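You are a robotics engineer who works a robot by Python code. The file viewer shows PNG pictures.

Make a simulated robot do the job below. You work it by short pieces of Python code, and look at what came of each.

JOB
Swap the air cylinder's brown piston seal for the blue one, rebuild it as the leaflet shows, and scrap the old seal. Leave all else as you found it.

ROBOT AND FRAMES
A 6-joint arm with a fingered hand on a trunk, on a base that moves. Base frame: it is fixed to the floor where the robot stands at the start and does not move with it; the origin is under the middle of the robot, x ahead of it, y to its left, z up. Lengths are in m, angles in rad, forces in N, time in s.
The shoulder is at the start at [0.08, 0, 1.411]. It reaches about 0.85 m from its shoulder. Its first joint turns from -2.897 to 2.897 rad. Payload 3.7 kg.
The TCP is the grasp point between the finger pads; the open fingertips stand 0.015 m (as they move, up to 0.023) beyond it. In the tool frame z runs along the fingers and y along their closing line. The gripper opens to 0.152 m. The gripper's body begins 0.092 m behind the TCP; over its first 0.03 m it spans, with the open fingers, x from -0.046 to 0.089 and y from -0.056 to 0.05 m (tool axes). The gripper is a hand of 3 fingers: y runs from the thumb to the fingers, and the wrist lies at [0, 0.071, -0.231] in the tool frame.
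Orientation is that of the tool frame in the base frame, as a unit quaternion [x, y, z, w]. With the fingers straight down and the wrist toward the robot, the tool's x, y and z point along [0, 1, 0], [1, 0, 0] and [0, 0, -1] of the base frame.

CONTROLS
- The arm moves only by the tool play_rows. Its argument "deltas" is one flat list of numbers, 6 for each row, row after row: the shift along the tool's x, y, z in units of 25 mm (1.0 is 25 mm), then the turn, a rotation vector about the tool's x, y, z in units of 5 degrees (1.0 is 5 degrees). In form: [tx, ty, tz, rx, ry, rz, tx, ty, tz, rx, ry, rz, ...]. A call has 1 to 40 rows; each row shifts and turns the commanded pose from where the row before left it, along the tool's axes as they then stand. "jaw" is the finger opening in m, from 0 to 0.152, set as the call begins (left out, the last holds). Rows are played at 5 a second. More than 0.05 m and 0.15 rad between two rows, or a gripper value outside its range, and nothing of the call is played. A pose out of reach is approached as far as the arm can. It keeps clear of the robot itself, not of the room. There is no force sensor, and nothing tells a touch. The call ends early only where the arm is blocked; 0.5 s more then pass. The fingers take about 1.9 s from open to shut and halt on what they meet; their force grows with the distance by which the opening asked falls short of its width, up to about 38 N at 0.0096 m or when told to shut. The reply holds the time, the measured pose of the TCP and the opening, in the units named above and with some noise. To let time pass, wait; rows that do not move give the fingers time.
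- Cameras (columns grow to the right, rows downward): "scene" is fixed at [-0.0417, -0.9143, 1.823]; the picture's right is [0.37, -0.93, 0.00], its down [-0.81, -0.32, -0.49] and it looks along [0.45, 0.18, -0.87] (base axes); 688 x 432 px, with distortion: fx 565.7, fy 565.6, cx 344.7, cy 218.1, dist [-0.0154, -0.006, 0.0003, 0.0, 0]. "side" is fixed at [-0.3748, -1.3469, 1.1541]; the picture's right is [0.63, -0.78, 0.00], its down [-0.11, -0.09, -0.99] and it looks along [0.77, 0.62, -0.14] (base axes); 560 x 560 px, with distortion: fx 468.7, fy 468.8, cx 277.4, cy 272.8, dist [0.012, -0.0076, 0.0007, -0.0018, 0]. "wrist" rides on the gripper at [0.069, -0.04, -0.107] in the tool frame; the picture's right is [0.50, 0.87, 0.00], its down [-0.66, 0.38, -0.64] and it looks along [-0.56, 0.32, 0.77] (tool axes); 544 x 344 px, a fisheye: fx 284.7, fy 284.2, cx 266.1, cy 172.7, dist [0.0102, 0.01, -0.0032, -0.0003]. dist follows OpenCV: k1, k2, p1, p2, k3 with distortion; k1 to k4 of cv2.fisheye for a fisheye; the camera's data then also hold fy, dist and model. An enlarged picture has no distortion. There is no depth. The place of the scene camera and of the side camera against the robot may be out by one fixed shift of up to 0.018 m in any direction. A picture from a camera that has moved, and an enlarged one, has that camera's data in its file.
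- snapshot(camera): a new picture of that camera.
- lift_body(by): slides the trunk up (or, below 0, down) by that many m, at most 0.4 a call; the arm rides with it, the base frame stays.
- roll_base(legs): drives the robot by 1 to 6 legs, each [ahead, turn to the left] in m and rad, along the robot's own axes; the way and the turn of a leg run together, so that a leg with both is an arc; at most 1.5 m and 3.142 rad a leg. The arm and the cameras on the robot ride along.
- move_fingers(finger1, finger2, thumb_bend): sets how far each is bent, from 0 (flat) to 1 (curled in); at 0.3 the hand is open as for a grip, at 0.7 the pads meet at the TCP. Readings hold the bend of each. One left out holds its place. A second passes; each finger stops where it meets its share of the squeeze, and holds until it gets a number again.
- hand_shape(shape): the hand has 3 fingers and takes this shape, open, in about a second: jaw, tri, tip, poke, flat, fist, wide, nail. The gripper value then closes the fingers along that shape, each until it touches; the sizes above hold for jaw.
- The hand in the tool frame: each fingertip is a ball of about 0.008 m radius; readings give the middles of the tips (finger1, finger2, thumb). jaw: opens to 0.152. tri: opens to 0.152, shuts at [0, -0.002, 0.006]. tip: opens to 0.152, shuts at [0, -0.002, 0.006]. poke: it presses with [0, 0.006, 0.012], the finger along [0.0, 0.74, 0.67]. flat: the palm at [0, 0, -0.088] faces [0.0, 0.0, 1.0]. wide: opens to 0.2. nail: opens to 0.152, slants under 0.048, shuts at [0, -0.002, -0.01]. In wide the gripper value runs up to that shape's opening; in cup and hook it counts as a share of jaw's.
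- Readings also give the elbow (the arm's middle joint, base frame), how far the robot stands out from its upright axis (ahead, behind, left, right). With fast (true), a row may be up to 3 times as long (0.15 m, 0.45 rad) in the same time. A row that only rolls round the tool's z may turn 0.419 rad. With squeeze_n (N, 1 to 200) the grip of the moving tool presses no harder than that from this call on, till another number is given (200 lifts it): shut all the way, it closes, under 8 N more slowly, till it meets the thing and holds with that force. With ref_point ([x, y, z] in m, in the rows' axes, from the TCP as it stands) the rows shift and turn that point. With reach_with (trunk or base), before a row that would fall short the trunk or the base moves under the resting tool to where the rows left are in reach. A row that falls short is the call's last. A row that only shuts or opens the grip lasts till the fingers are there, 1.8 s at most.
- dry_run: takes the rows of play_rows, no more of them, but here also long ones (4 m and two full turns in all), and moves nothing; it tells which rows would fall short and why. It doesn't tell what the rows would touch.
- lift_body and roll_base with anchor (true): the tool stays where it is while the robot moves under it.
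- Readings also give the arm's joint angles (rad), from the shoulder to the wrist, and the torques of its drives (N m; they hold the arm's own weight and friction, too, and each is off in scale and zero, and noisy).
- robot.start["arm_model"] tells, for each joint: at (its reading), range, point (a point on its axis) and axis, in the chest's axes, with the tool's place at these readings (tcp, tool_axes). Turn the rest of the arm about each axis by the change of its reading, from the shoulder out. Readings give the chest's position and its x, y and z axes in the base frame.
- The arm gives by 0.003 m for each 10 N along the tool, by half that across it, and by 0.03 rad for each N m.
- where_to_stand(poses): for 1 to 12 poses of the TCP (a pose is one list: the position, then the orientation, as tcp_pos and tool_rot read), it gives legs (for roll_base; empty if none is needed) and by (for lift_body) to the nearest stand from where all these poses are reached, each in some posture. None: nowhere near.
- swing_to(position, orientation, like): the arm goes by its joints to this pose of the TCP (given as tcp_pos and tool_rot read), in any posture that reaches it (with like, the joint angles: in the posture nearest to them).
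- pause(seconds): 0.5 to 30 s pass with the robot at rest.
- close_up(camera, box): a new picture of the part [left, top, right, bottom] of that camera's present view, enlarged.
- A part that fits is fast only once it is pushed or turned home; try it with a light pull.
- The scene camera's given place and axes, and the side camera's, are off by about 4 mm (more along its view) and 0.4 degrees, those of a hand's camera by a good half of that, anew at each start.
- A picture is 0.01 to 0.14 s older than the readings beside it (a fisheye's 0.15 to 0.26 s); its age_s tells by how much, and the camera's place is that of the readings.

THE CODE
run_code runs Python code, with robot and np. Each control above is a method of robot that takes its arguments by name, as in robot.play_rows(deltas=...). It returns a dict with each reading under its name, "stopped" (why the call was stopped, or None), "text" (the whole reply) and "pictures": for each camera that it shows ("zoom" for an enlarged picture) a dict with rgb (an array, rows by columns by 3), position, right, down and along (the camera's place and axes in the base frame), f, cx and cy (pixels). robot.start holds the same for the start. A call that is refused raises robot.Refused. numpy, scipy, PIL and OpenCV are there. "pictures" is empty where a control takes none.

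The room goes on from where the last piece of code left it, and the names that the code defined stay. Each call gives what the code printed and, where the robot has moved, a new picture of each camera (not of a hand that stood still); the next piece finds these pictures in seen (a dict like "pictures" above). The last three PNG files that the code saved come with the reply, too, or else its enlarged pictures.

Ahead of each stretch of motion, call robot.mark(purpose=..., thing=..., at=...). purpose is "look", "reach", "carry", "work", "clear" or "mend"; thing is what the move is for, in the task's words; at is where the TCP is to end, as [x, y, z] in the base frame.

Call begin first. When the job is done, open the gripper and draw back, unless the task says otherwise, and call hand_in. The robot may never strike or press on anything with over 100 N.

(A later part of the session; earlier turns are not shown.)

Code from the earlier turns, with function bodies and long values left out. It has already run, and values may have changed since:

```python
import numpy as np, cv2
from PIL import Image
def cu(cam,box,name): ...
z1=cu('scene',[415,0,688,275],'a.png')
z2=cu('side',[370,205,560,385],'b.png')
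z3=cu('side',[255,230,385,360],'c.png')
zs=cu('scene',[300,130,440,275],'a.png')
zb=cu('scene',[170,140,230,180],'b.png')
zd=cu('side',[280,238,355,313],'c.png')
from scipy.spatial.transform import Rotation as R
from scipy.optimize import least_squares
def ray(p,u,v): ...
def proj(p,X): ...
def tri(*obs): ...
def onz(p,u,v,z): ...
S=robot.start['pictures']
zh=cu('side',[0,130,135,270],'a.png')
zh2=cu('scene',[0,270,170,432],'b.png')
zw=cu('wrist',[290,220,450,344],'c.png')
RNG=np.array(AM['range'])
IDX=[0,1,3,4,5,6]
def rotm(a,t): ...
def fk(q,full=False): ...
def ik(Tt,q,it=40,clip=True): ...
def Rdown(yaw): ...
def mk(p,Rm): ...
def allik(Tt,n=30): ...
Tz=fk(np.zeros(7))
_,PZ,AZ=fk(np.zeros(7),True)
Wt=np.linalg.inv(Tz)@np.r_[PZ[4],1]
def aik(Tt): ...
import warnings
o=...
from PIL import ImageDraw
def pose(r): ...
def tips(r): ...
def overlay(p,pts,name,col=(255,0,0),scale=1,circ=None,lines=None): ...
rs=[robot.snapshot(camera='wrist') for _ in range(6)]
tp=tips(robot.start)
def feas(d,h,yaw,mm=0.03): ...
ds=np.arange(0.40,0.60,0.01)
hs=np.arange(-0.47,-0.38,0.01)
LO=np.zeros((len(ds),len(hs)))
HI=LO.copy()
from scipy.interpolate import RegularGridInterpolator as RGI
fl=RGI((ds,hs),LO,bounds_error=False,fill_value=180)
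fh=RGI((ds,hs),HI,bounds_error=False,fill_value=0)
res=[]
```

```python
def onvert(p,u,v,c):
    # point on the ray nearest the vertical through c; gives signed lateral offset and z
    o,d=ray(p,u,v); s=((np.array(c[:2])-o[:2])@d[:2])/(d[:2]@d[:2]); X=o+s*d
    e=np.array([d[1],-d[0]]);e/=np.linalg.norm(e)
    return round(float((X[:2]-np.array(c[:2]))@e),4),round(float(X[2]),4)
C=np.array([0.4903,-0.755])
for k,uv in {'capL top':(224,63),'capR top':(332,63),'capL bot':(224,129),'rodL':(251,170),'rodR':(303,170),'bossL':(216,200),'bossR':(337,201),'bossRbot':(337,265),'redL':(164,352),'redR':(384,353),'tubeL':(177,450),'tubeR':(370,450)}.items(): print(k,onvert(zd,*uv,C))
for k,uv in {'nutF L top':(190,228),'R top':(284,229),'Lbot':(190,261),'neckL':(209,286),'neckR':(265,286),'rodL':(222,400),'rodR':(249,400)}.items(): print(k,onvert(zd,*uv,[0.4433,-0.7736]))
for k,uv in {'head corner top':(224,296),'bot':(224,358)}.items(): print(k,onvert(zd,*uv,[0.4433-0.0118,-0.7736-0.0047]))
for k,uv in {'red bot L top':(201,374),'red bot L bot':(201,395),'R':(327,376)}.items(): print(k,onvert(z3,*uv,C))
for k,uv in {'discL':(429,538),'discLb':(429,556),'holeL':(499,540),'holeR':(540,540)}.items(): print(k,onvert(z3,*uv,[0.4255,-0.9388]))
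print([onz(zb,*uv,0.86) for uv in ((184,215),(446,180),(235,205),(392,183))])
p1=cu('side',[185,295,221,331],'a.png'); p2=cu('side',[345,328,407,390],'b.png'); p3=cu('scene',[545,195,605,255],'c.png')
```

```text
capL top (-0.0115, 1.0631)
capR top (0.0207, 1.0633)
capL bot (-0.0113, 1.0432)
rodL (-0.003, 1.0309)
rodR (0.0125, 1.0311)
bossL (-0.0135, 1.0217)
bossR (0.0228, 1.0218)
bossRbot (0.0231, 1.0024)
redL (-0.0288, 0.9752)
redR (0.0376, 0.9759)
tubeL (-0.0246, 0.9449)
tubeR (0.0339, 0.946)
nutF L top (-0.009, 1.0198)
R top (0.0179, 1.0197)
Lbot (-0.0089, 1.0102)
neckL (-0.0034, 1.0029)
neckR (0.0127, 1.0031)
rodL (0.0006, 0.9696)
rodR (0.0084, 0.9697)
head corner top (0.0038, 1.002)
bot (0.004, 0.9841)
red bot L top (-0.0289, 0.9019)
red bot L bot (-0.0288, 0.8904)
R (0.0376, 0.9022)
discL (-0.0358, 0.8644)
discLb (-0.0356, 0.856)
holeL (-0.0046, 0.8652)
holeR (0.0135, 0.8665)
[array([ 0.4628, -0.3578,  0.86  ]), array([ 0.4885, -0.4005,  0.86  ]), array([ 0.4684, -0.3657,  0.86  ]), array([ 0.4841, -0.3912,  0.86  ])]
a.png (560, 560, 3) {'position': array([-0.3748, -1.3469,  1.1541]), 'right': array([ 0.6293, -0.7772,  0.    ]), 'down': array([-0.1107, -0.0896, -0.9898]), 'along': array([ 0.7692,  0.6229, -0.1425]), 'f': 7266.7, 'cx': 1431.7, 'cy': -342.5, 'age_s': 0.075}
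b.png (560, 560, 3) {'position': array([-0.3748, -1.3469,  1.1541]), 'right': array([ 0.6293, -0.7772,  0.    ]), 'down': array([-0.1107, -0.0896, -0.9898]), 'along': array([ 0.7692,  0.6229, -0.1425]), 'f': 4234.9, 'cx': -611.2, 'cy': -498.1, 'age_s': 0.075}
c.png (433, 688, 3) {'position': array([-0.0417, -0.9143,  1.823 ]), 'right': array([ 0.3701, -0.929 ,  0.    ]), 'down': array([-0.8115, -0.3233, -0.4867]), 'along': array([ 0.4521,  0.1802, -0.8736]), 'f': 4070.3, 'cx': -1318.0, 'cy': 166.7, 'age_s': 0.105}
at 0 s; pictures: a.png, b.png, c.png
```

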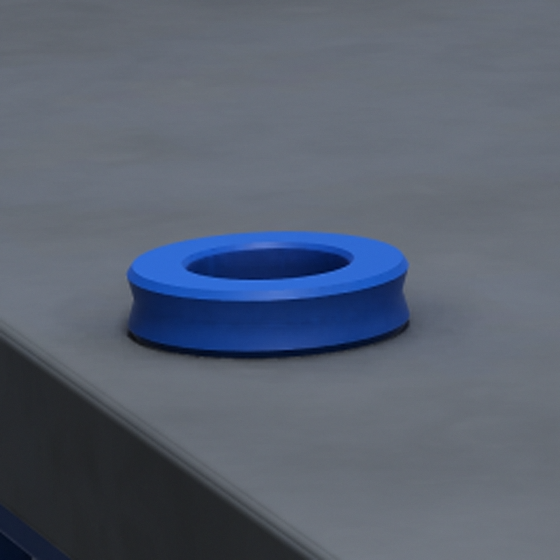

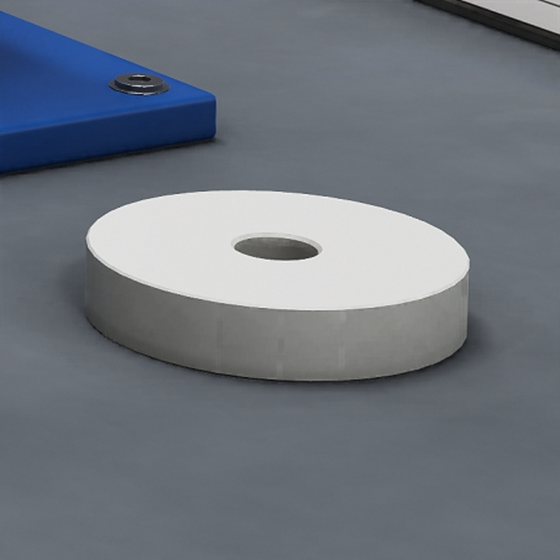

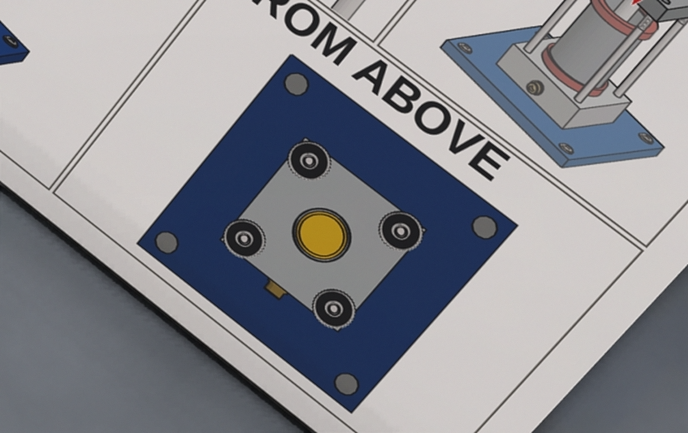

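```python
TH=np.radians(-23.5); nv=np.array([np.cos(TH),np.sin(TH),0]); tv=np.array([-np.sin(TH),np.cos(TH),0])
def NT(n,t,z=0): return n*nv+t*tv+np.array([0,0,z])
def nt(X): return np.array([X[:3]@nv,X[:3]@tv,X[2]])
g=NT(0.18,-0.50); dxy=g[:2]-np.array([0,-0.002]); hd=np.arctan2(dxy[1],dxy[0])
robot.mark(purpose='reach',thing='yellow rod cap of the air cylinder',at=[0.49,-0.755,1.06])
r=robot.roll_base(legs=[[0,float(hd+0.001)],[float(np.linalg.norm(dxy)),0],[0,float(TH-hd)]])
print(r['text'])
r=robot.lift_body(by=0.045)
print(r['text']); last=r
```

```text
time_s: 10.0
tcp_pos: [-0.1531, -1.0292, 1.0665]
tool_rot: [0.815, 0.579, 0.0, -0.001]
gripper_width: 0.152
shape: jaw
bend: [0.3, 0.3, 0.3]
fingertips: [[0.0725, 0.0418, 0.006], [-0.0725, 0.0413, 0.0061], [0.0003, -0.0841, 0.0056]]
joint angles: [1.545, 0.757, 0.0, 1.381, -0.791, -2.009, -1.944]
joint torques: [1.21, 17.94, 0.11, 4.71, -0.41, 0.25, 0.08]
elbow: [-0.0083, -0.8216, 1.188]
trunk travel left (down, up): [-0.771, 0.069]
robot x, y, heading: [-0.0066, -0.5502, -0.338]
stands out: [0.268, 0.268, 0.304, 0.585]
chest position: [-0.0081, -0.55, 1.4111]
chest axes: [[0.9438, -0.3306, -0.0002], [0.3306, 0.9438, 0.0001], [0.0001, -0.0002, 1.0]]
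time_s: 11.2
tcp_pos: [-0.1536, -1.0288, 1.1096]
tool_rot: [0.815, 0.579, 0.0, 0.0]
gripper_width: 0.152
shape: jaw
bend: [0.3, 0.3, 0.3]
fingertips: [[0.0725, 0.0418, 0.006], [-0.0725, 0.0413, 0.0061], [0.0003, -0.0841, 0.0056]]
joint angles: [1.546, 0.757, 0.0, 1.379, -0.789, -2.007, -1.941]
joint torques: [1.04, 18.86, 0.23, 5.0, -0.5, 0.11, 0.05]
elbow: [-0.0122, -0.8246, 1.2319]
trunk travel left (down, up): [-0.816, 0.024]
robot x, y, heading: [-0.0066, -0.5502, -0.338]
stands out: [0.268, 0.268, 0.304, 0.585]
chest position: [-0.0088, -0.55, 1.4553]
chest axes: [[0.9438, -0.3306, -0.0001], [0.3306, 0.9438, 0.0003], [0.0, -0.0003, 1.0]]
at 11 s; pictures: scene, wrist, side
```

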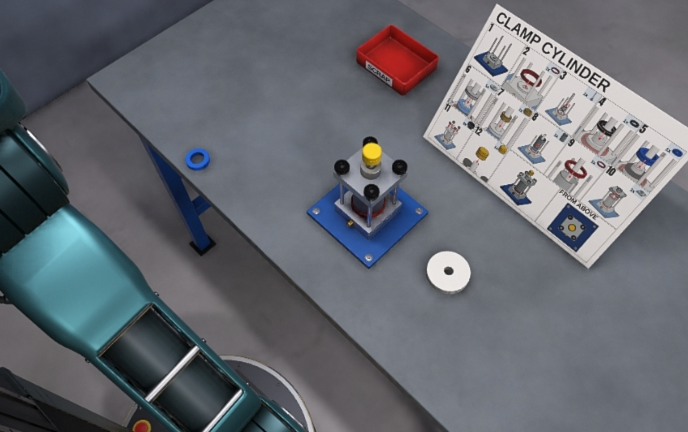

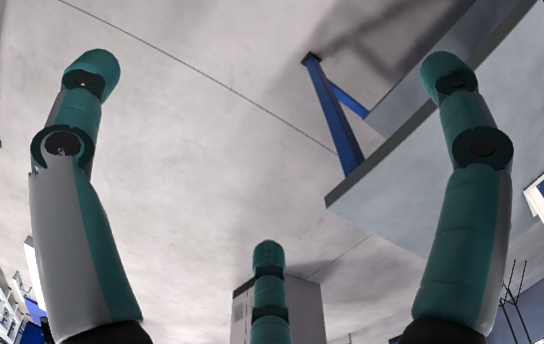

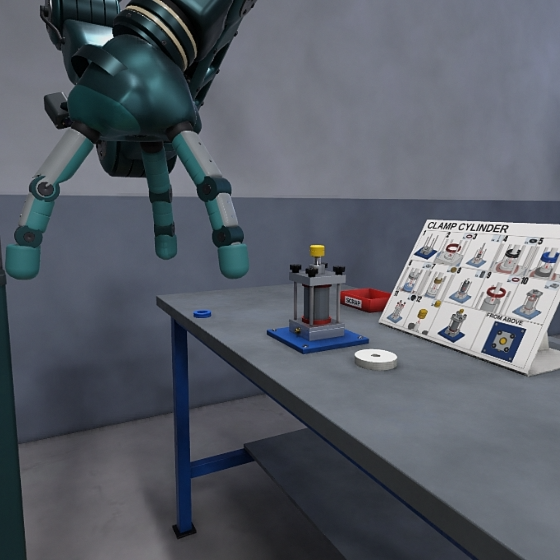

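```python
def cuq(cam,box):
    return robot.close_up(camera=cam,box=[int(b) for b in box])['pictures']['zoom']
def save(p,name): Image.fromarray(p['rgb']).save(name)
h1=cuq('side',[130,160,270,300]); h2=cuq('side',[0,160,140,300]); h3=cuq('side',[0,40,270,310])
T1=pose(last); tp1=tips(last); read1=last
overlay(h1,tp1,'a.png'); overlay(h2,tp1,'b.png'); overlay(h3,tp1,'c.png')
W1=seen['wrist']
print(proj(h1,tp1),proj(h2,tp1))
```

```text
[[ 136.0199  389.9925]
 [ 395.1116  466.5064]
 [-426.4106  467.2617]] [[653.5576 389.8488]
 [913.2572 466.5423]
 [ 89.8074 467.2994]]
at 11 s; pictures: a.png, b.png, c.png
```

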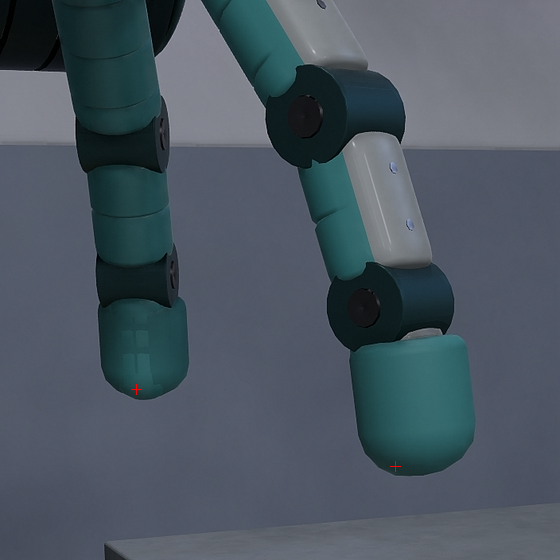

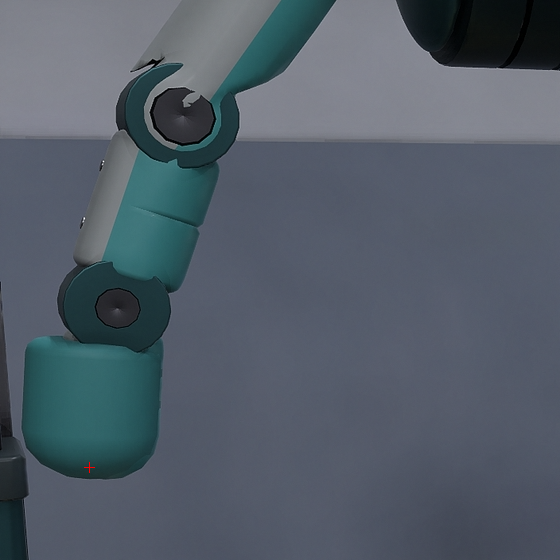

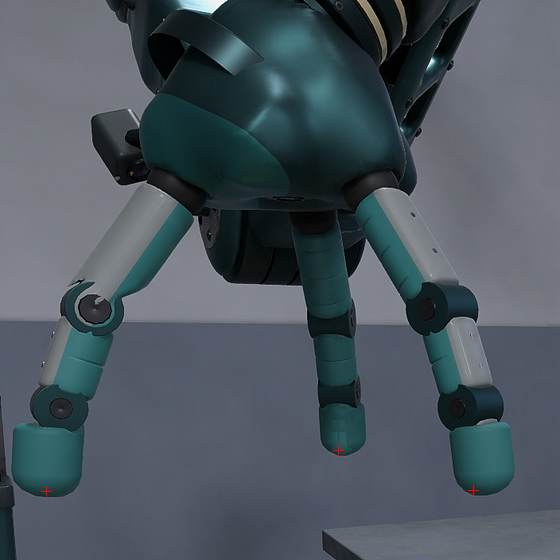

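```python
from scipy.spatial.transform import Slerp
LOG=[]
def chestT(r=None):
    r=r or last; return mk(r['chest position'],R.from_matrix(np.array(r['chest axes']).T).as_matrix())
def shoulder(): return (chestT()@np.array([0.08,0,0,1]))[:3]
def rho(p): s=shoulder(); return np.degrees(np.arctan2(p[1]-s[1],p[0]-s[0]))
def P(p,yaw): return mk(np.array(p,float),Rdown(np.radians(yaw)))   # yaw: heading of tool y in the base frame, deg
def yawof(T): return np.degrees(np.arctan2(T[1,1],T[0,1]))
def margin(T,dz=0):
    Cc=chestT().copy(); Cc[2,3]+=dz
    o=[(m,q) for m,q in aik(np.linalg.inv(Cc)@T) if q[5]<0 and q[3]>0 and abs(q[0])<2]
    return o[0] if o else (-9,None)
def rows_of(Ts,T=None):
    T=cmd if T is None else T; out=[]
    for U in Ts:
        out+=list(T[:3,:3].T@(U[:3,3]-T[:3,3])/0.025)+list(R.from_matrix(T[:3,:3].T@U[:3,:3]).as_rotvec()/np.radians(5)); T=U
    return [float(x) for x in out]
def check(Ts,quiet=False):
    ms=[margin(T) for T in Ts]; i=int(np.argmin([m for m,q in ms]))
    jump=max([np.abs(a[1]-b[1]).max() for a,b in zip(ms,ms[1:]) if a[1] is not None and b[1] is not None]+[0])
    if not quiet: print('rows',len(Ts),'min margin %.3f at %d'%(ms[i][0],i),ms[i][1],'jump %.2f'%jump)
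    return ms[i][0]
def show(r):
    T=pose(r); print('t',r['time_s'],'tcp',T[:3,3],'yaw %.2f'%yawof(T),'err mm',np.round((T[:3,3]-cmd[:3,3])*1000,1),'deg',np.round(np.degrees(R.from_matrix(T[:3,:3]@cmd[:3,:3].T).as_rotvec()),2),'w',r['gripper_width'],'bend',r['bend'],'chest z',r['chest position'][2],'stop',r['stopped'])
def play(Ts,jaw=None,quiet=False,**kw):
    global cmd,last
    for i in range(0,len(Ts),40):
        part=Ts[i:i+40]; a=dict(kw)
        if jaw is not None and i==0: a['jaw']=float(jaw)
        r=robot.play_rows(deltas=rows_of(part),**a); cmd=part[-1].copy(); last=r; LOG.append(r)
        if not quiet or r['stopped']: show(r)
        if r['stopped']: print(r['text']); raise RuntimeError('stopped')
    return r
def ease(n): s=np.arange(1,n+1)/n; return 0.5*s+0.5*(3*s**2-2*s**3)
def line(A,B,step=0.02,ang=6,n=None,smooth=True):
    d=np.linalg.norm(B[:3,3]-A[:3,3]); rv=R.from_matrix(A[:3,:3].T@B[:3,:3]).as_rotvec()
    n=n or max(1,int(np.ceil(max(d/step,np.degrees(np.linalg.norm(rv))/ang)*(1.25 if smooth else 1)-1e-6)))
    return [mk(A[:3,3]+s*(B[:3,3]-A[:3,3]),A[:3,:3]@R.from_rotvec(s*rv).as_matrix()) for s in (ease(n) if smooth else np.arange(1,n+1)/n)]
cmd=pose(last)
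sh=shoulder(); print(sh,nt(sh))
A=cmd[:3,3]; B=np.array([0.488,-0.752,1.125])
a0,a1=rho(A),rho(B); r0,r1=np.hypot(*(A-sh)[:2]),np.hypot(*(B-sh)[:2]); y0=yawof(cmd)-a0
Ts=[]
for s in ease(28):
    a=a0+s*(a1-a0); rr=r0+s**2*(r1-r0); y=y0+(145-y0)*s
    Ts.append(P([sh[0]+rr*np.cos(np.radians(a)),sh[1]+rr*np.sin(np.radians(a)),A[2]+s*(B[2]-A[2])],a+y))
print(a0,a1,r0,r1,y0); check(Ts)
print(np.abs(np.array(rows_of(Ts)).reshape(-1,6)).max(0))
print(robot.dry_run(deltas=rows_of(Ts))['text'])
```

```text
[ 0.0667 -0.5764  1.4553] [ 0.291  -0.502   1.4553]
-115.9667121608067 -22.621239729048266 0.5031460320435176 0.45641080428256425 96.74892718669042
rows 28 min margin 0.010 at 0 [ 1.5138  0.752   0.      1.3836 -0.7837 -1.9973 -1.9527] jump 0.07
[0.7152 1.3321 0.0275 0.     0.     1.263 ]
every row is in reach
fingertips at the last pose, as now bent (base frame): [[0.405, -0.756, 1.121], [0.529, -0.678, 1.121], [0.534, -0.823, 1.121]]
at 11 s; pictures: scene, wrist, side
```

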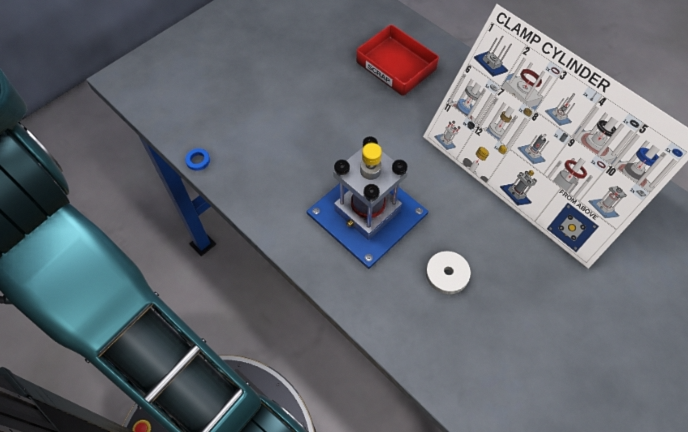

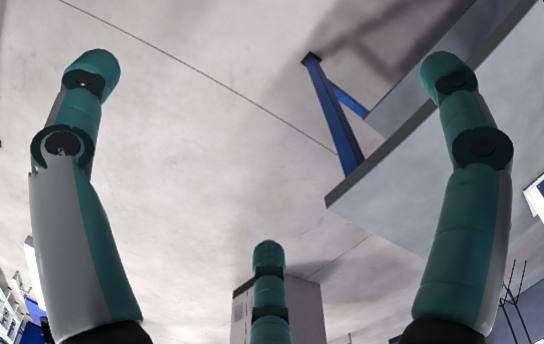

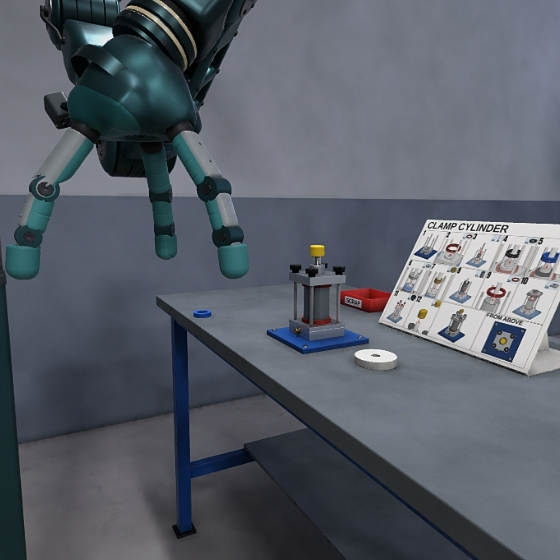

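```python
robot.mark(purpose='reach',thing='yellow rod cap',at=[0.488,-0.752,1.125])
r=play(Ts,jaw=0.09); print(r['text']); print(list(r['pictures'].keys()))
```

```text
t 17.2 tcp [ 0.4907 -0.7506  1.1275] yaw 122.30 err mm [2.7 1.4 2.5] deg [ 0.01  0.36 -0.08] w 0.0897 bend [0.46, 0.46, 0.46] chest z 1.4555 stop None
time_s: 17.2
tcp_pos: [0.4907, -0.7506, 1.1275]
tool_rot: [-0.278, 0.96, 0.001, -0.003]
gripper_width: 0.0897
shape: jaw
bend: [0.46, 0.46, 0.46]
fingertips: [[0.0462, 0.027, 0.0057], [-0.0466, 0.0266, 0.0054], [0.0, -0.0546, 0.006]]
joint angles: [-0.049, 0.546, 0.0, 1.892, -0.456, -1.85, -2.686]
joint torques: [1.21, 15.58, -0.03, 3.86, -0.24, 0.6, 0.2]
elbow: [0.2672, -0.6366, 1.1821]
joints allow a turn about the tool's z of: [0.524, -0.349]
trunk travel left (down, up): [-0.816, 0.024]
robot x, y, heading: [-0.0066, -0.5502, -0.338]
stands out: [0.61, 0.268, 0.304, 0.304]
chest position: [-0.0077, -0.5497, 1.4555]
chest axes: [[0.9438, -0.3306, -0.0001], [0.3306, 0.9438, -0.0003], [0.0002, 0.0002, 1.0]]
[]
at 17 s; pictures: scene, wrist, side
```

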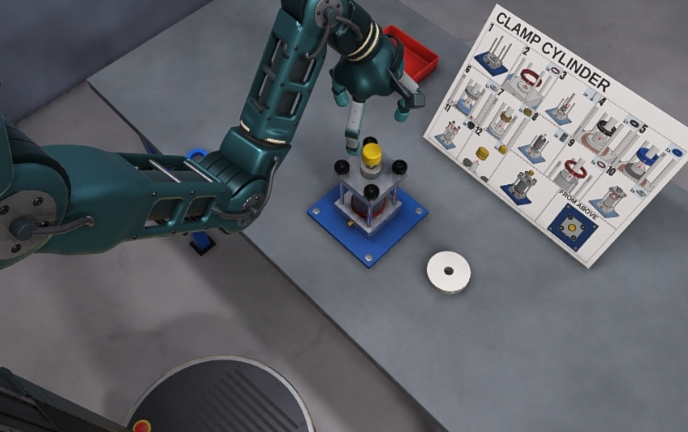

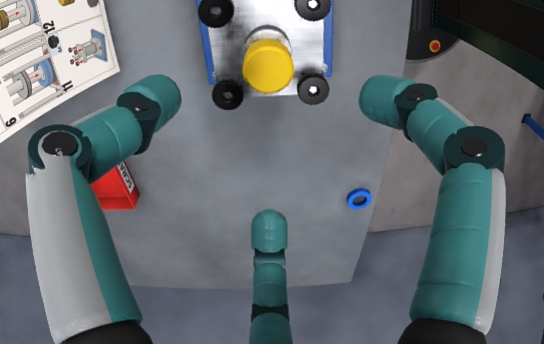

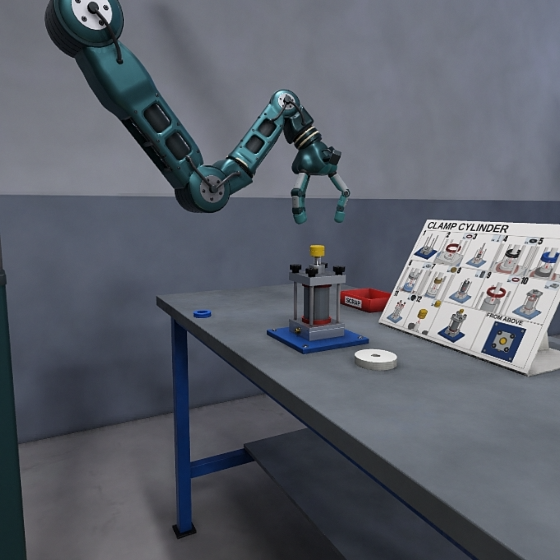

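```python
read2=last; W2=seen['wrist']
w2=cuq('wrist',[190,0,345,125]); s2=cuq('side',[280,175,370,265]); c2=cuq('scene',[320,80,430,200])
tp2=tips(last)
overlay(w2,None,'a.png',scale=2); overlay(s2,tp2,'b.png'); overlay(c2,tp2,'c.png')
print({k:v for k,v in w2.items() if k!='rgb'},w2['rgb'].shape)
def camT(p): return mk(p['position'],np.array([p['right'],p['down'],p['along']]).T)
for rr,pp in ((robot.start,S['wrist']),(read1,W1),(read2,W2)): print(np.linalg.inv(pose(rr))@camT(pp))
```

```text
{'position': array([ 0.4534, -0.8211,  1.2347]), 'right': array([-0.8856,  0.4643,  0.004 ]), 'down': array([0.3583, 0.6779, 0.642 ]), 'along': array([ 0.2954,  0.57  , -0.7666]), 'f': 853.3, 'cx': 266.6, 'cy': 647.8, 'age_s': 0.167} (544, 544, 3)
[[ 0.5012 -0.6612 -0.5583  0.0713]
 [ 0.8654  0.383   0.3232 -0.0413]
 [ 0.0002 -0.645   0.7642 -0.1072]
 [ 0.      0.      0.      1.    ]]
[[ 0.4989 -0.6629 -0.5581  0.0684]
 [ 0.8666  0.3826  0.3204 -0.0404]
 [ 0.0011 -0.6436  0.7654 -0.1076]
 [ 0.      0.      0.      1.    ]]
[[ 0.5005 -0.6617 -0.5583  0.0698]
 [ 0.8657  0.3839  0.3212 -0.0393]
 [ 0.0017 -0.6441  0.7649 -0.107 ]
 [ 0.      0.      0.      1.    ]]
at 17 s; pictures: a.png, b.png, c.png
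```

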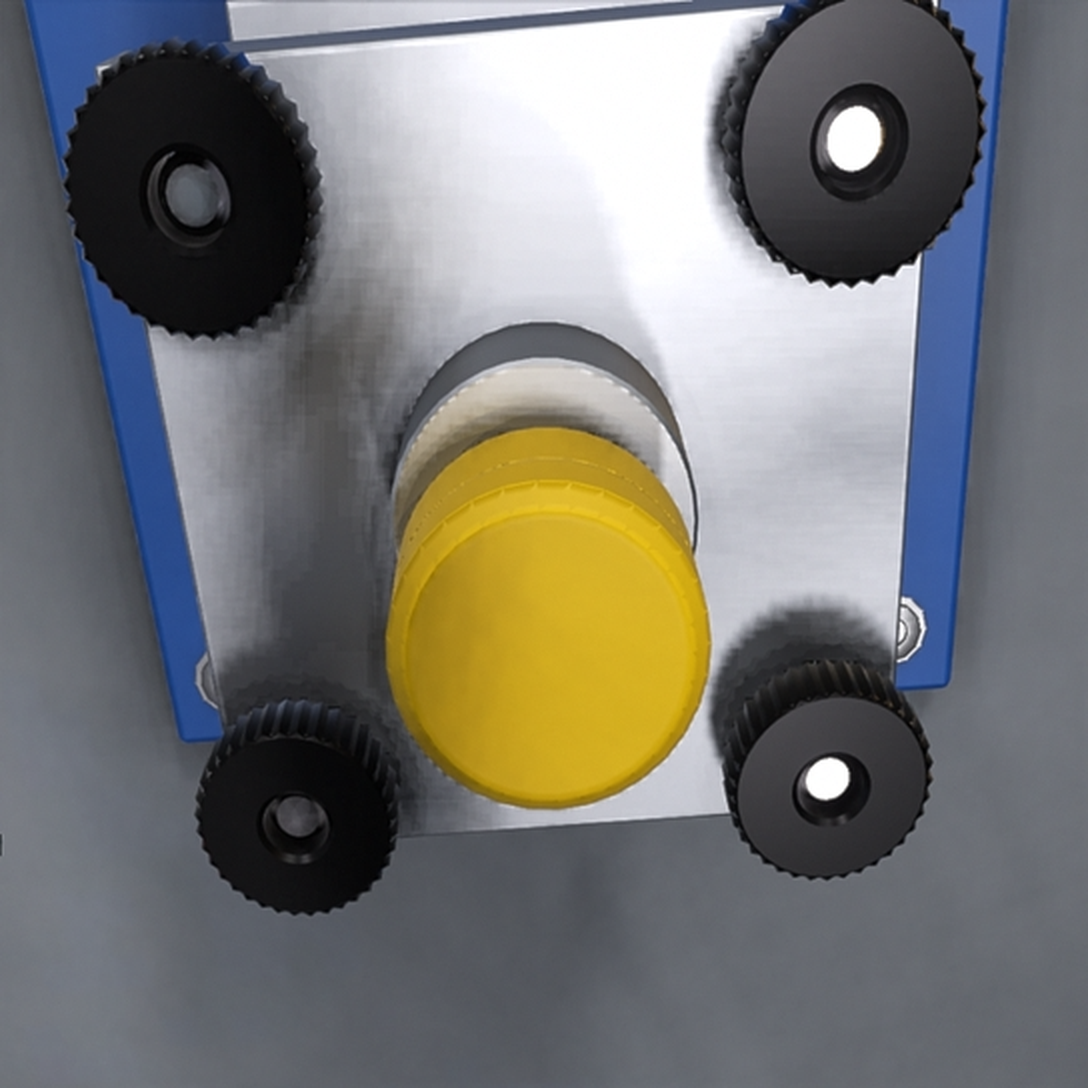

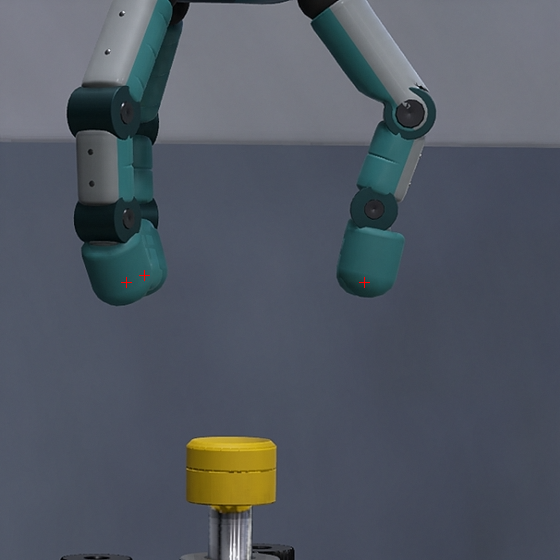

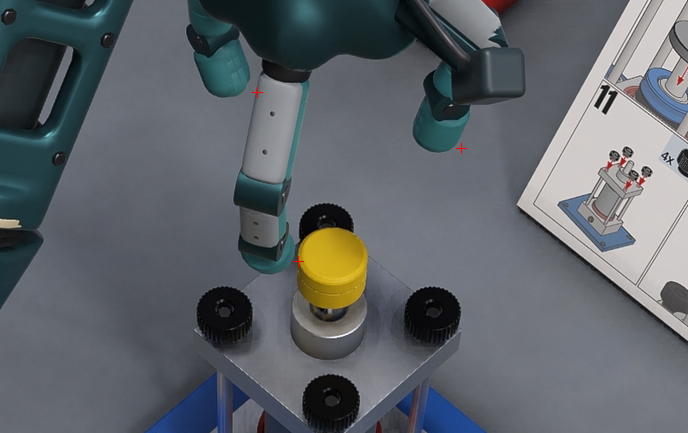

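```python
w2b=cuq('wrist',[320,170,410,300]); w2c=cuq('wrist',[110,55,430,265]); w2d=cuq('wrist',[20,0,150,110])
overlay(w2b,None,'a.png'); overlay(w2c,tp2,'b.png',scale=2); overlay(w2d,None,'c.png')
```

```text
at 17 s; pictures: a.png, b.png, c.png
```

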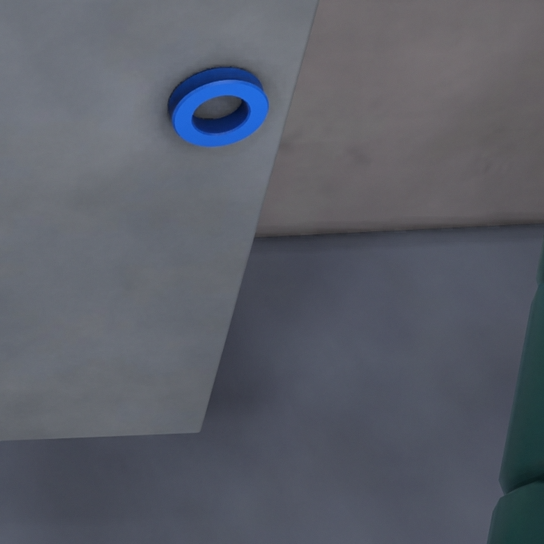

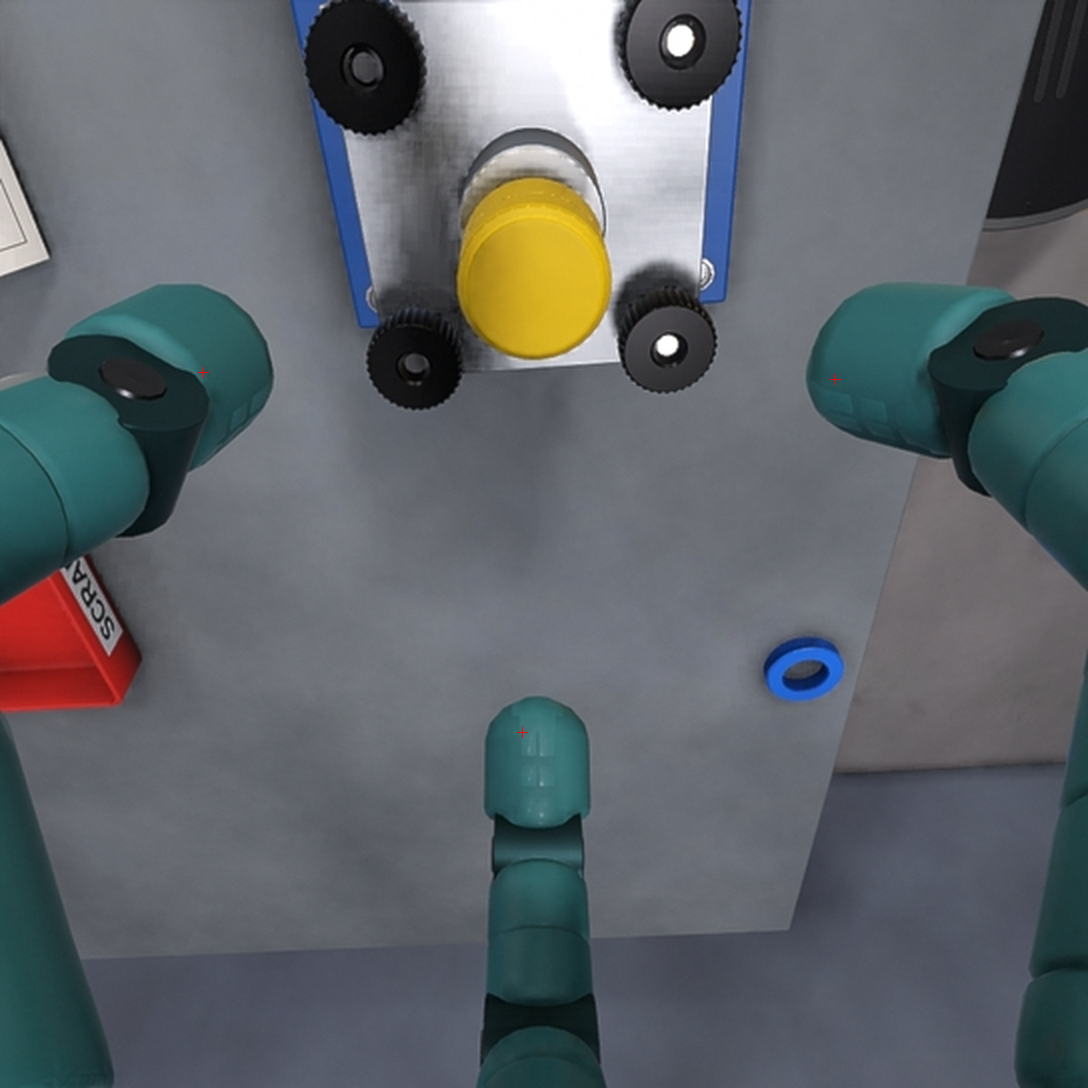

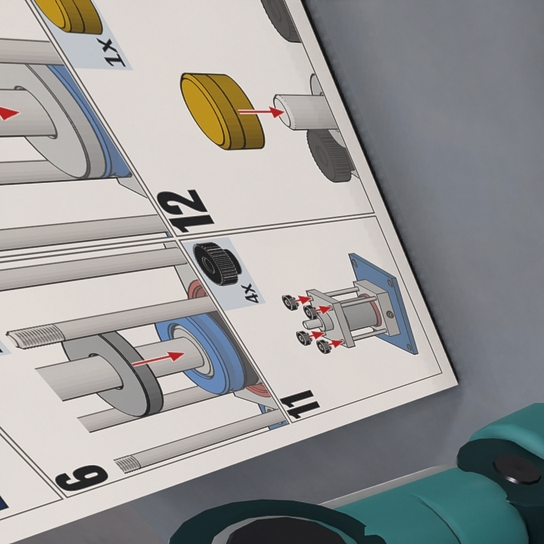

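```python
def corr(p,cam,par):
    q=dict(p); dp,dr=par[cam][:3],par[cam][3:]
    Rc=np.array([p['right'],p['down'],p['along']]).T; Rc=R.from_matrix(Rc).as_matrix()
    q['position']=np.array(p['position'])+(Rc@dp if cam=='wrist' else dp)
    Rn=Rc@R.from_rotvec(dr).as_matrix(); q['right'],q['down'],q['along']=Rn.T
    return q
h=lambda u,v:((u+0.5)/2-0.5,(v+0.5)/2-0.5)
OBS=[]
def ob(name,cam,p,uv,s=1.0): OBS.append((name,cam,{k:v for k,v in p.items() if k!='rgb'},np.array(uv,float),s))
for k,a,b in (('cap',(349,61),(278,59)),('nutL',(260,106),(116,199)),('nutF',(348,180),(237,226)),('nutR',(432,105),(440,212))):
    ob(k,'scene',zs,a); ob(k,'side',zd,b,1.5)
for k,a,b in (('boltL',(183,239),(82,429)),('boltF',(339,379),(215,497)),('boltR',(490,239),(453,461)),('port',(282,281),(178,435)),('disc',(578,419),(519,540)),('plateL',(155,243),(51,431))):
    ob(k,'scene',zs,a); ob(k,'side',z3,b)
for k,a in (('boltL',(317,116)),('boltF',(143,177)),('boltR',(208,242)),('port',(241,176)),('disc',(64,256)),('nutF',(268,396)),('nutR',(302,422))): ob(k,'wrist',zw,a,1.5)
for k,a in (('nutR',(186,197)),('nutF',(859.5,142.5)),('nutB',(294.5,827)),('nutL',(831.5,789.5)),('cap',(548,657)),('plateL',(947,685))): ob(k,'wrist',w2,h(*a),1.5)
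ob('nutB','scene',c2,(326,218),3); ob('nutL','scene',c2,(224,312)); ob('nutF','scene',c2,(331,398)); ob('nutR','scene',c2,(432,312)); ob('cap','scene',c2,(333,256))
ob('blue','scene',zb,(314,194),3); ob('blue','side',p1,(268,261),3); ob('blue','wrist',w2b,(221,114),1.5)
ob('tc','scene',S['scene'],(87.5,80),1); ob('tc','side',S['side'],(156,296),1); ob('tc','wrist',w2b,(200,432),1.5); ob('tc','side',h1,(104,544),3)
ob('leaf','scene',z1,(262,216)); ob('leaf','wrist',w2d,(458,385),2); ob('leaf','side',z2,(26,360),2)
# fingertip ball centres (sleeve), tied to the readings
TIP=[]
def tp(r,i,cam,p,uv,s): TIP.append((pose(r),np.array(r['fingertips'][i]),cam,{k:v for k,v in p.items() if k!='rgb'},np.array(uv,float),s))
r0_=robot.start
tp(r0_,0,'side',zh,(224.5,475),3); tp(r0_,1,'side',zh,(387,495),3); tp(r0_,1,'scene',zh2,(375,187),4); tp(r0_,2,'scene',zh2,(98,377),4)
tp(read1,0,'side',h1,(143.5,355),5); tp(read1,1,'side',h1,(415,417),7); tp(read1,2,'side',h2,(91,412),7)
tp(read2,0,'side',s2,(118,273),4); tp(read2,2,'side',s2,(368,266),4)
tp(read2,1,'scene',c2,(224,72),3); tp(read2,2,'scene',c2,(438,128),3); tp(read2,0,'scene',c2,(267,249),3)
WT=[(np.array(read2['fingertips'][i]),np.array(h(*uv))) for i,uv in ((0,(886,362)),(1,(538,750)),(2,(190,366)))]
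names=sorted({o[0] for o in OBS})
X0={k:tri(*[(o[2],*o[3]) for o in OBS if o[0]==k])[0] for k in names}
def unpack(x):
    par={'scene':np.r_[x[0:3]+x[18:21],x[3:6]],'side':np.r_[x[6:9]+x[18:21],x[9:12]],'wrist':x[12:18]}
    return par,x[21:23],dict(zip(names,x[23:].reshape(-1,3)))
def sleeve(f,g): e=np.r_[f[:2]/np.linalg.norm(f[:2]),0]; return f+g[0]*e+np.array([0,0,g[1]])
def res(x):
    par,g,X=unpack(x); o=[]
    for k,cam,p,uv,s in OBS: o+=list((proj(corr(p,cam,par),X[k])[0]-uv)/s)
    for T,f,cam,p,uv,s in TIP: o+=list((proj(corr(p,cam,par),(T@np.r_[sleeve(f,g),1])[:3])[0]-uv)/s)
    for f,uv in WT: o+=list((proj(corr(w2c,'wrist',par),(pose(read2)@np.r_[sleeve(f,g),1])[:3])[0]-uv)/4)
    o+=list(x[0:3]/0.003)+list(x[3:6]/0.005)+list(x[6:9]/0.003)+list(x[9:12]/0.005)+list(x[12:15]/0.0017)+list(x[15:18]/0.003)+list(x[18:21]/0.009)+[(g[0]-0.004)/0.002,(g[1]+0.004)/0.002]
    zz=np.array([X[k][2] for k in ('nutL','nutF','nutR','nutB')]); o+=list((zz-zz.mean())/0.0002)
    zz=np.array([X[k][2] for k in ('boltL','boltF','boltR')]); o+=list((zz-zz.mean())/0.0002)
    o+=list((X['nutL']+X['nutR']-X['nutF']-X['nutB'])[:2]/0.0003)
    return np.array(o)
x0=np.r_[np.zeros(21),0.004,-0.004,np.concatenate([X0[k] for k in names])]
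sol=least_squares(res,x0,x_scale=0.001,loss='soft_l1'); PAR,G,XX=unpack(sol.x)
print(PAR,G); rr=res(sol.x)
for k in names: print(k,XX[k],nt(XX[k]))
for i,o in enumerate(OBS):
    if np.abs(rr[2*i:2*i+2]).max()>1.3: print(o[0],o[1],rr[2*i:2*i+2])
print(rr[2*len(OBS):2*len(OBS)+30].round(1))
CY=np.mean([XX[k] for k in ('nutL','nutF','nutR','nutB')],0); print(CY)
```

```text
{'scene': array([-0.0019, -0.0094,  0.0023, -0.0031,  0.0045,  0.0042]), 'side': array([-0.0053, -0.0034, -0.0056,  0.0059,  0.0014, -0.0035]), 'wrist': array([-0.0027,  0.0008,  0.0012, -0.003 ,  0.0011, -0.0011])} [ 0.0028 -0.0045]
blue [ 0.4718 -0.3975  0.8658] [ 0.5912 -0.1764  0.8658]
boltF [ 0.3894 -0.8033  0.8668] [ 0.6774 -0.5814  0.8668]
boltL [ 0.4468 -0.6733  0.8668] [ 0.6782 -0.4393  0.8668]
boltR [ 0.5198 -0.8603  0.8668] [ 0.8197 -0.5816  0.8668]
cap [ 0.4823 -0.7672  1.0659] [ 0.7482 -0.5112  1.0659]
disc [ 0.4172 -0.9501  0.8686] [ 0.7614 -0.7049  0.8686]
leaf [ 0.7012 -0.8128  0.8584] [ 0.9672 -0.4658  0.8584]
nutB [ 0.5288 -0.7489  1.0221] [ 0.7835 -0.4759  1.0221]
nutF [ 0.4362 -0.7852  1.0221] [ 0.7131 -0.5462  1.0221]
nutL [ 0.4643 -0.7209  1.0221] [ 0.7133 -0.476   1.0221]
nutR [ 0.5006 -0.8132  1.0221] [ 0.7834 -0.5461  1.0221]
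plateL [ 0.4391 -0.6571  0.8647] [ 0.6647 -0.4275  0.8647]
port [ 0.4355 -0.7468  0.8787] [ 0.6972 -0.5112  0.8787]
tc [ 0.5781 -0.0503  0.8532] [0.5502 0.1844 0.8532]
boltR wrist [1.661  0.2525]
port wrist [-1.0892 -1.6625]
nutB scene [-0.0098  2.038 ]
nutL scene [-0.1247 -2.8189]
nutR scene [ 0.8613 -2.8949]
[ 0.9  0.4  0.6  0.4  0.1  0.3  0.4 -0.4 -0.   0.  -0.4  0.1 -0.6  0.4  0.6 -0.5  0.5  1.5  0.2 -0.7  0.1  0.   0.  -0.9  0.1  1.5 -0.5  0.4 -0.2
  0. ]
[ 0.4825 -0.7671  1.0221]
at 17 s; pictures: none, as the robot has not moved
```

```python
def cp(p,cam): return corr(p,cam,PAR)
def zoom_at(cam,X,half,name=None,scale=1,**kw):
    base=robot.snapshot(camera=cam)['pictures'][cam]
    u,v=proj(cp(base,cam),X)[0]; H,Wd=base['rgb'].shape[:2]
    hw=half*(688/433 if cam=='scene' else 1)
    box=[max(0,u-hw),max(0,v-half),min(Wd,u+hw),min(H,v+half)]
    p=cp(cuq(cam,box),cam)
    if name: overlay(p,kw.get('pts'),name,scale=scale,circ=kw.get('circ'),lines=kw.get('lines'))
    return p
def circ3(r):
    f=np.array(r['fingertips']); A=2*(f[1:,:2]-f[0,:2]); b=(f[1:,:2]**2).sum(1)-(f[0,:2]**2).sum()
    c=np.linalg.solve(A,b); return c,np.linalg.norm(f[0,:2]-c)-0.008
CX=np.array([0.4825,-0.7671]); ZT=0.8532
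cmd=pose(last)
robot.mark(purpose='reach',thing='yellow rod cap',at=[*CX,1.058])
Ts=line(cmd,P([*CX,1.092],120),n=3,smooth=False)+line(P([*CX,1.092],120),P([*CX,1.058],120),n=4)
check(Ts); r=play(Ts,jaw=0.048)
pw=zoom_at('wrist',[*CX,1.05],90,'a.png',2,circ=[([*CX,1.066],0.0145)],pts=tips(r))
print(camT(pw)[:3,3],np.linalg.inv(cmd)@camT(robot.snapshot(camera='wrist')['pictures']['wrist']))
ps=zoom_at('side',[*CX,1.05],40,'b.png',pts=tips(r))
```

```text
rows 7 min margin 0.191 at 0 [-0.0348  0.5197  0.      1.8819 -0.452  -1.8159 -2.669 ] jump 0.03
t 19.1 tcp [ 0.4814 -0.7686  1.0691] yaw 120.12 err mm [-1.1 -1.5 11.1] deg [ 0.08 -1.17  0.13] w 0.0473 bend [0.57, 0.69, 0.57] chest z 1.4557 stop None
[ 0.4407 -0.8399  1.1754] [[ 0.5023 -0.6496 -0.5707  0.0751]
 [ 0.8646  0.3889  0.3182 -0.0405]
 [ 0.0152 -0.6532  0.757  -0.1178]
 [ 0.      0.      0.      1.    ]]
at 19 s; pictures: scene, wrist, side, a.png, b.png
```

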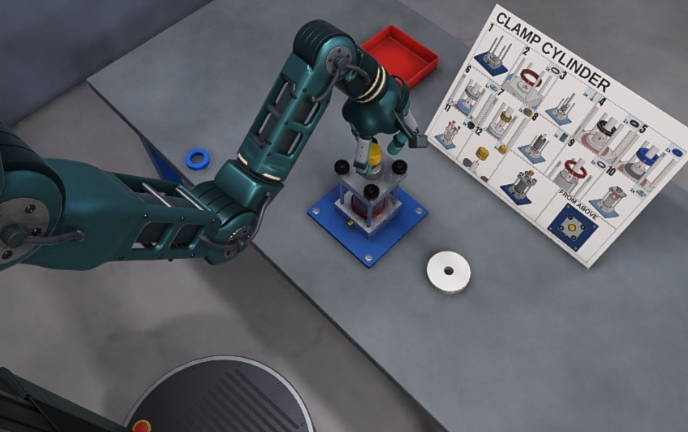

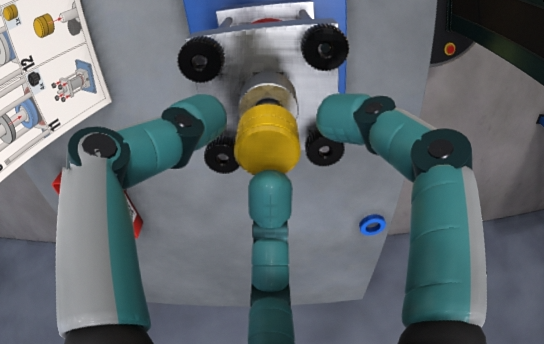

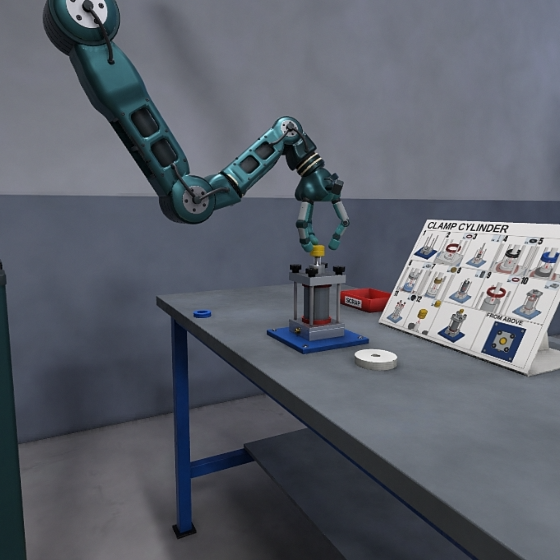

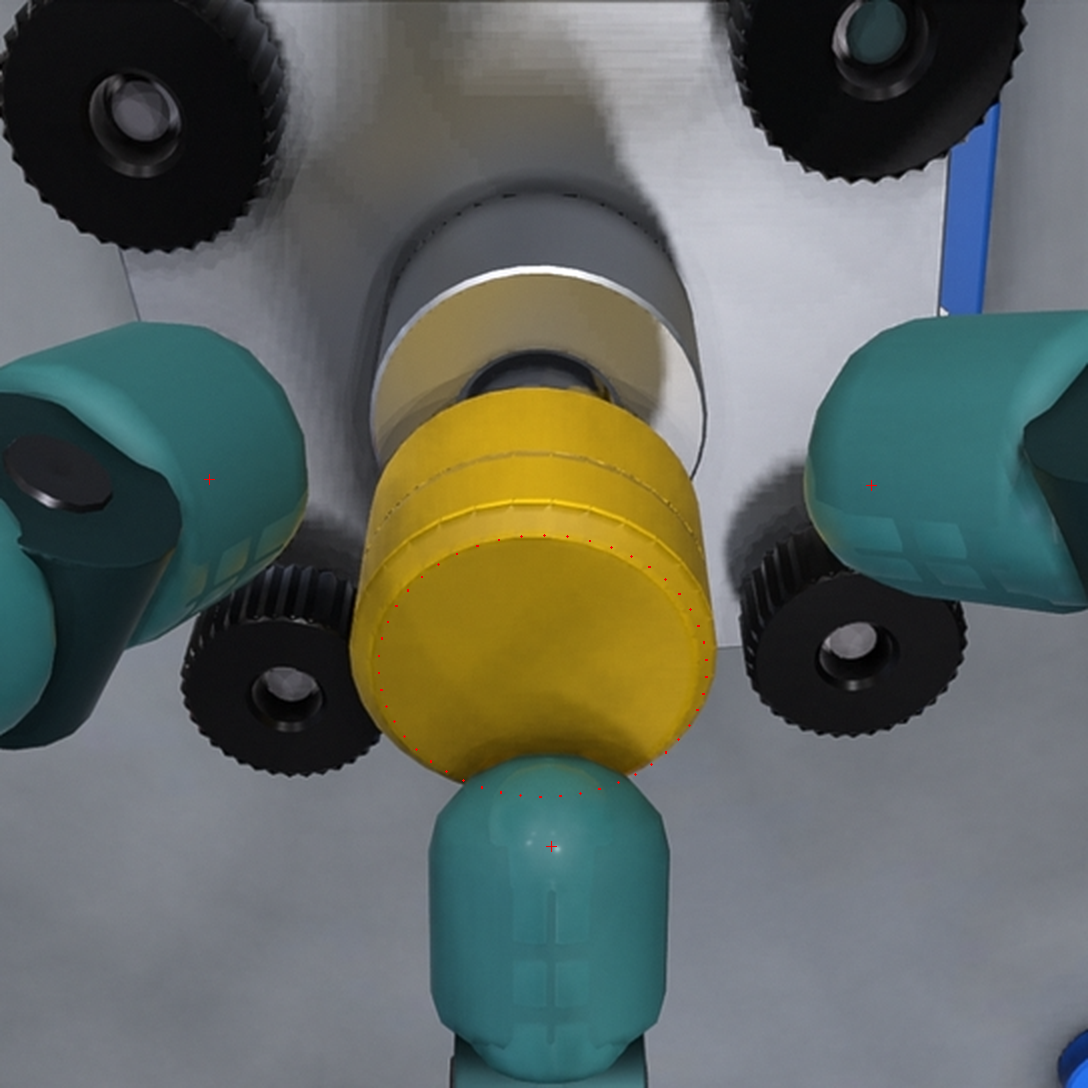

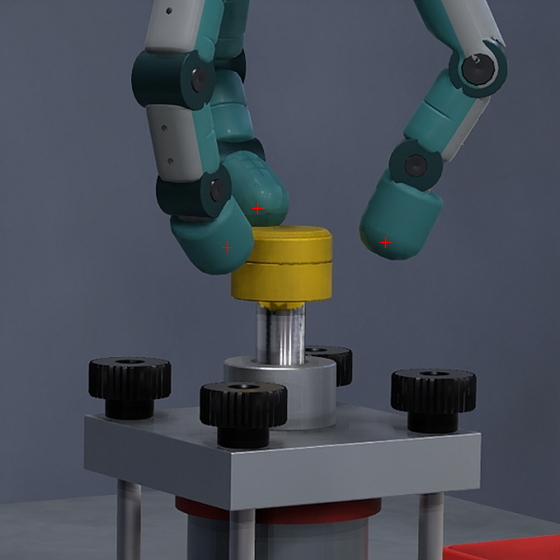

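```python
print(r['text']); print(tips(r)); print(tips(r)[:,:2]-CX)
ps=zoom_at('side',[*CX,1.09],55,'b.png',pts=tips(r))
pc=zoom_at('scene',[*CX,1.07],40,'a.png',pts=tips(r))
```

```text
time_s: 19.1
tcp_pos: [0.4814, -0.7686, 1.0691]
tool_rot: [-0.26, 0.966, -0.002, 0.01]
gripper_width: 0.0473
shape: jaw
bend: [0.57, 0.69, 0.57]
fingertips: [[0.027, 0.0155, 0.0059], [-0.0145, 0.0093, -0.0026], [-0.0002, -0.032, 0.0065]]
joint angles: [0.002, 0.431, 0.0, 1.82, -0.426, -1.662, -2.599]
joint torques: [0.65, 3.31, -0.42, -0.75, 0.46, -0.54, 0.2]
elbow: [0.232, -0.6342, 1.1577]
joints allow a turn about the tool's z of: [0.873, -0.349]
trunk travel left (down, up): [-0.816, 0.024]
robot x, y, heading: [-0.0066, -0.5502, -0.338]
stands out: [0.596, 0.268, 0.304, 0.304]
chest position: [-0.0132, -0.5482, 1.4557]
chest axes: [[0.9437, -0.3308, 0.0034], [0.3308, 0.9437, 0.0], [-0.0032, 0.0011, 1.0]]
[[ 0.4504 -0.7687  1.0626]
 [ 0.4892 -0.7533  1.0719]
 [ 0.4978 -0.7962  1.0629]]
[[-0.0321 -0.0016]
 [ 0.0067  0.0138]
 [ 0.0153 -0.0291]]
at 19 s; pictures: b.png, a.png
```

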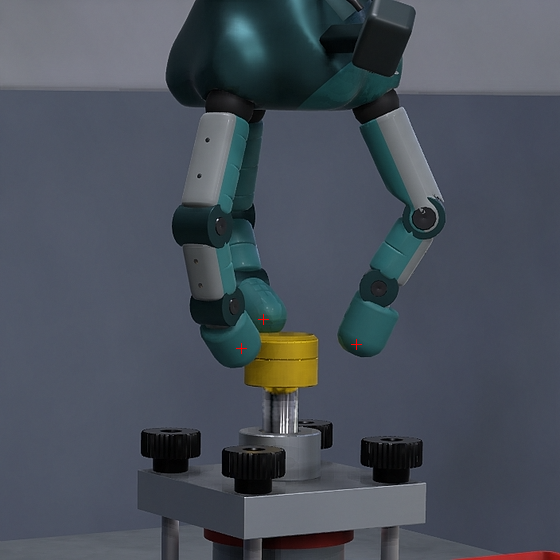

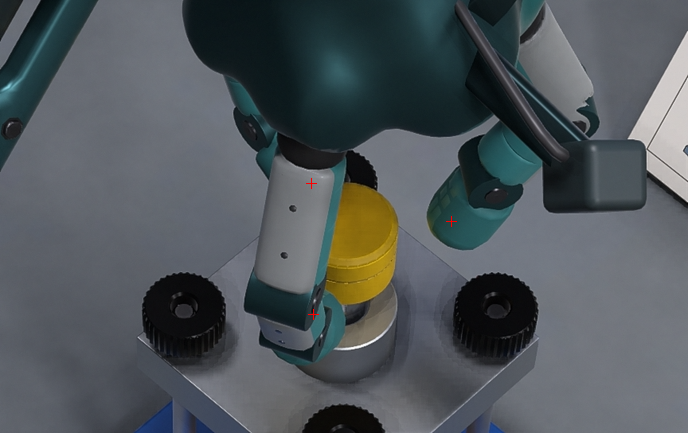

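```python
robot.mark(purpose='mend',thing='yellow rod cap',at=[*CX,1.086])
Ts=line(cmd,P([*CX,1.086],120),n=3); r=play(Ts); print(r['text'])
pw=zoom_at('wrist',[*CX,1.05],90,'a.png',2,circ=[([*CX,1.066],0.0145)],pts=tips(r))
print(np.linalg.inv(cmd)@camT(robot.snapshot(camera='wrist')['pictures']['wrist']))
ps=zoom_at('side',[*CX,1.07],40,'b.png',pts=tips(r))
```

```text
t 20.3 tcp [ 0.4797 -0.7685  1.0873] yaw 120.13 err mm [-2.8 -1.4  1.3] deg [-0.05 -0.25  0.13] w 0.0488 bend [0.57, 0.56, 0.57] chest z 1.4553 stop None
time_s: 20.3
tcp_pos: [0.4797, -0.7685, 1.0873]
tool_rot: [-0.26, 0.966, -0.001, 0.002]
gripper_width: 0.0488
shape: jaw
bend: [0.57, 0.56, 0.57]
fingertips: [[0.027, 0.0155, 0.0059], [-0.0299, 0.0165, 0.0069], [-0.0002, -0.032, 0.0065]]
joint angles: [-0.003, 0.459, 0.0, 1.855, -0.436, -1.73, -2.63]
joint torques: [0.69, 15.37, -0.25, 3.82, -0.31, 0.48, 0.07]
elbow: [0.2377, -0.6346, 1.1635]
joints allow a turn about the tool's z of: [0.698, -0.349]
trunk travel left (down, up): [-0.816, 0.024]
robot x, y, heading: [-0.0066, -0.5502, -0.338]
stands out: [0.595, 0.268, 0.304, 0.304]
chest position: [-0.0091, -0.5505, 1.4553]
chest axes: [[0.9439, -0.3303, 0.0011], [0.3303, 0.9439, 0.001], [-0.0014, -0.0006, 1.0]]
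[[ 0.5027 -0.6582 -0.5604  0.0737]
 [ 0.8645  0.3847  0.3235 -0.0375]
 [ 0.0027 -0.6471  0.7624 -0.1061]
 [ 0.      0.      0.      1.    ]]
at 20 s; pictures: scene, wrist, side, a.png, b.png
```

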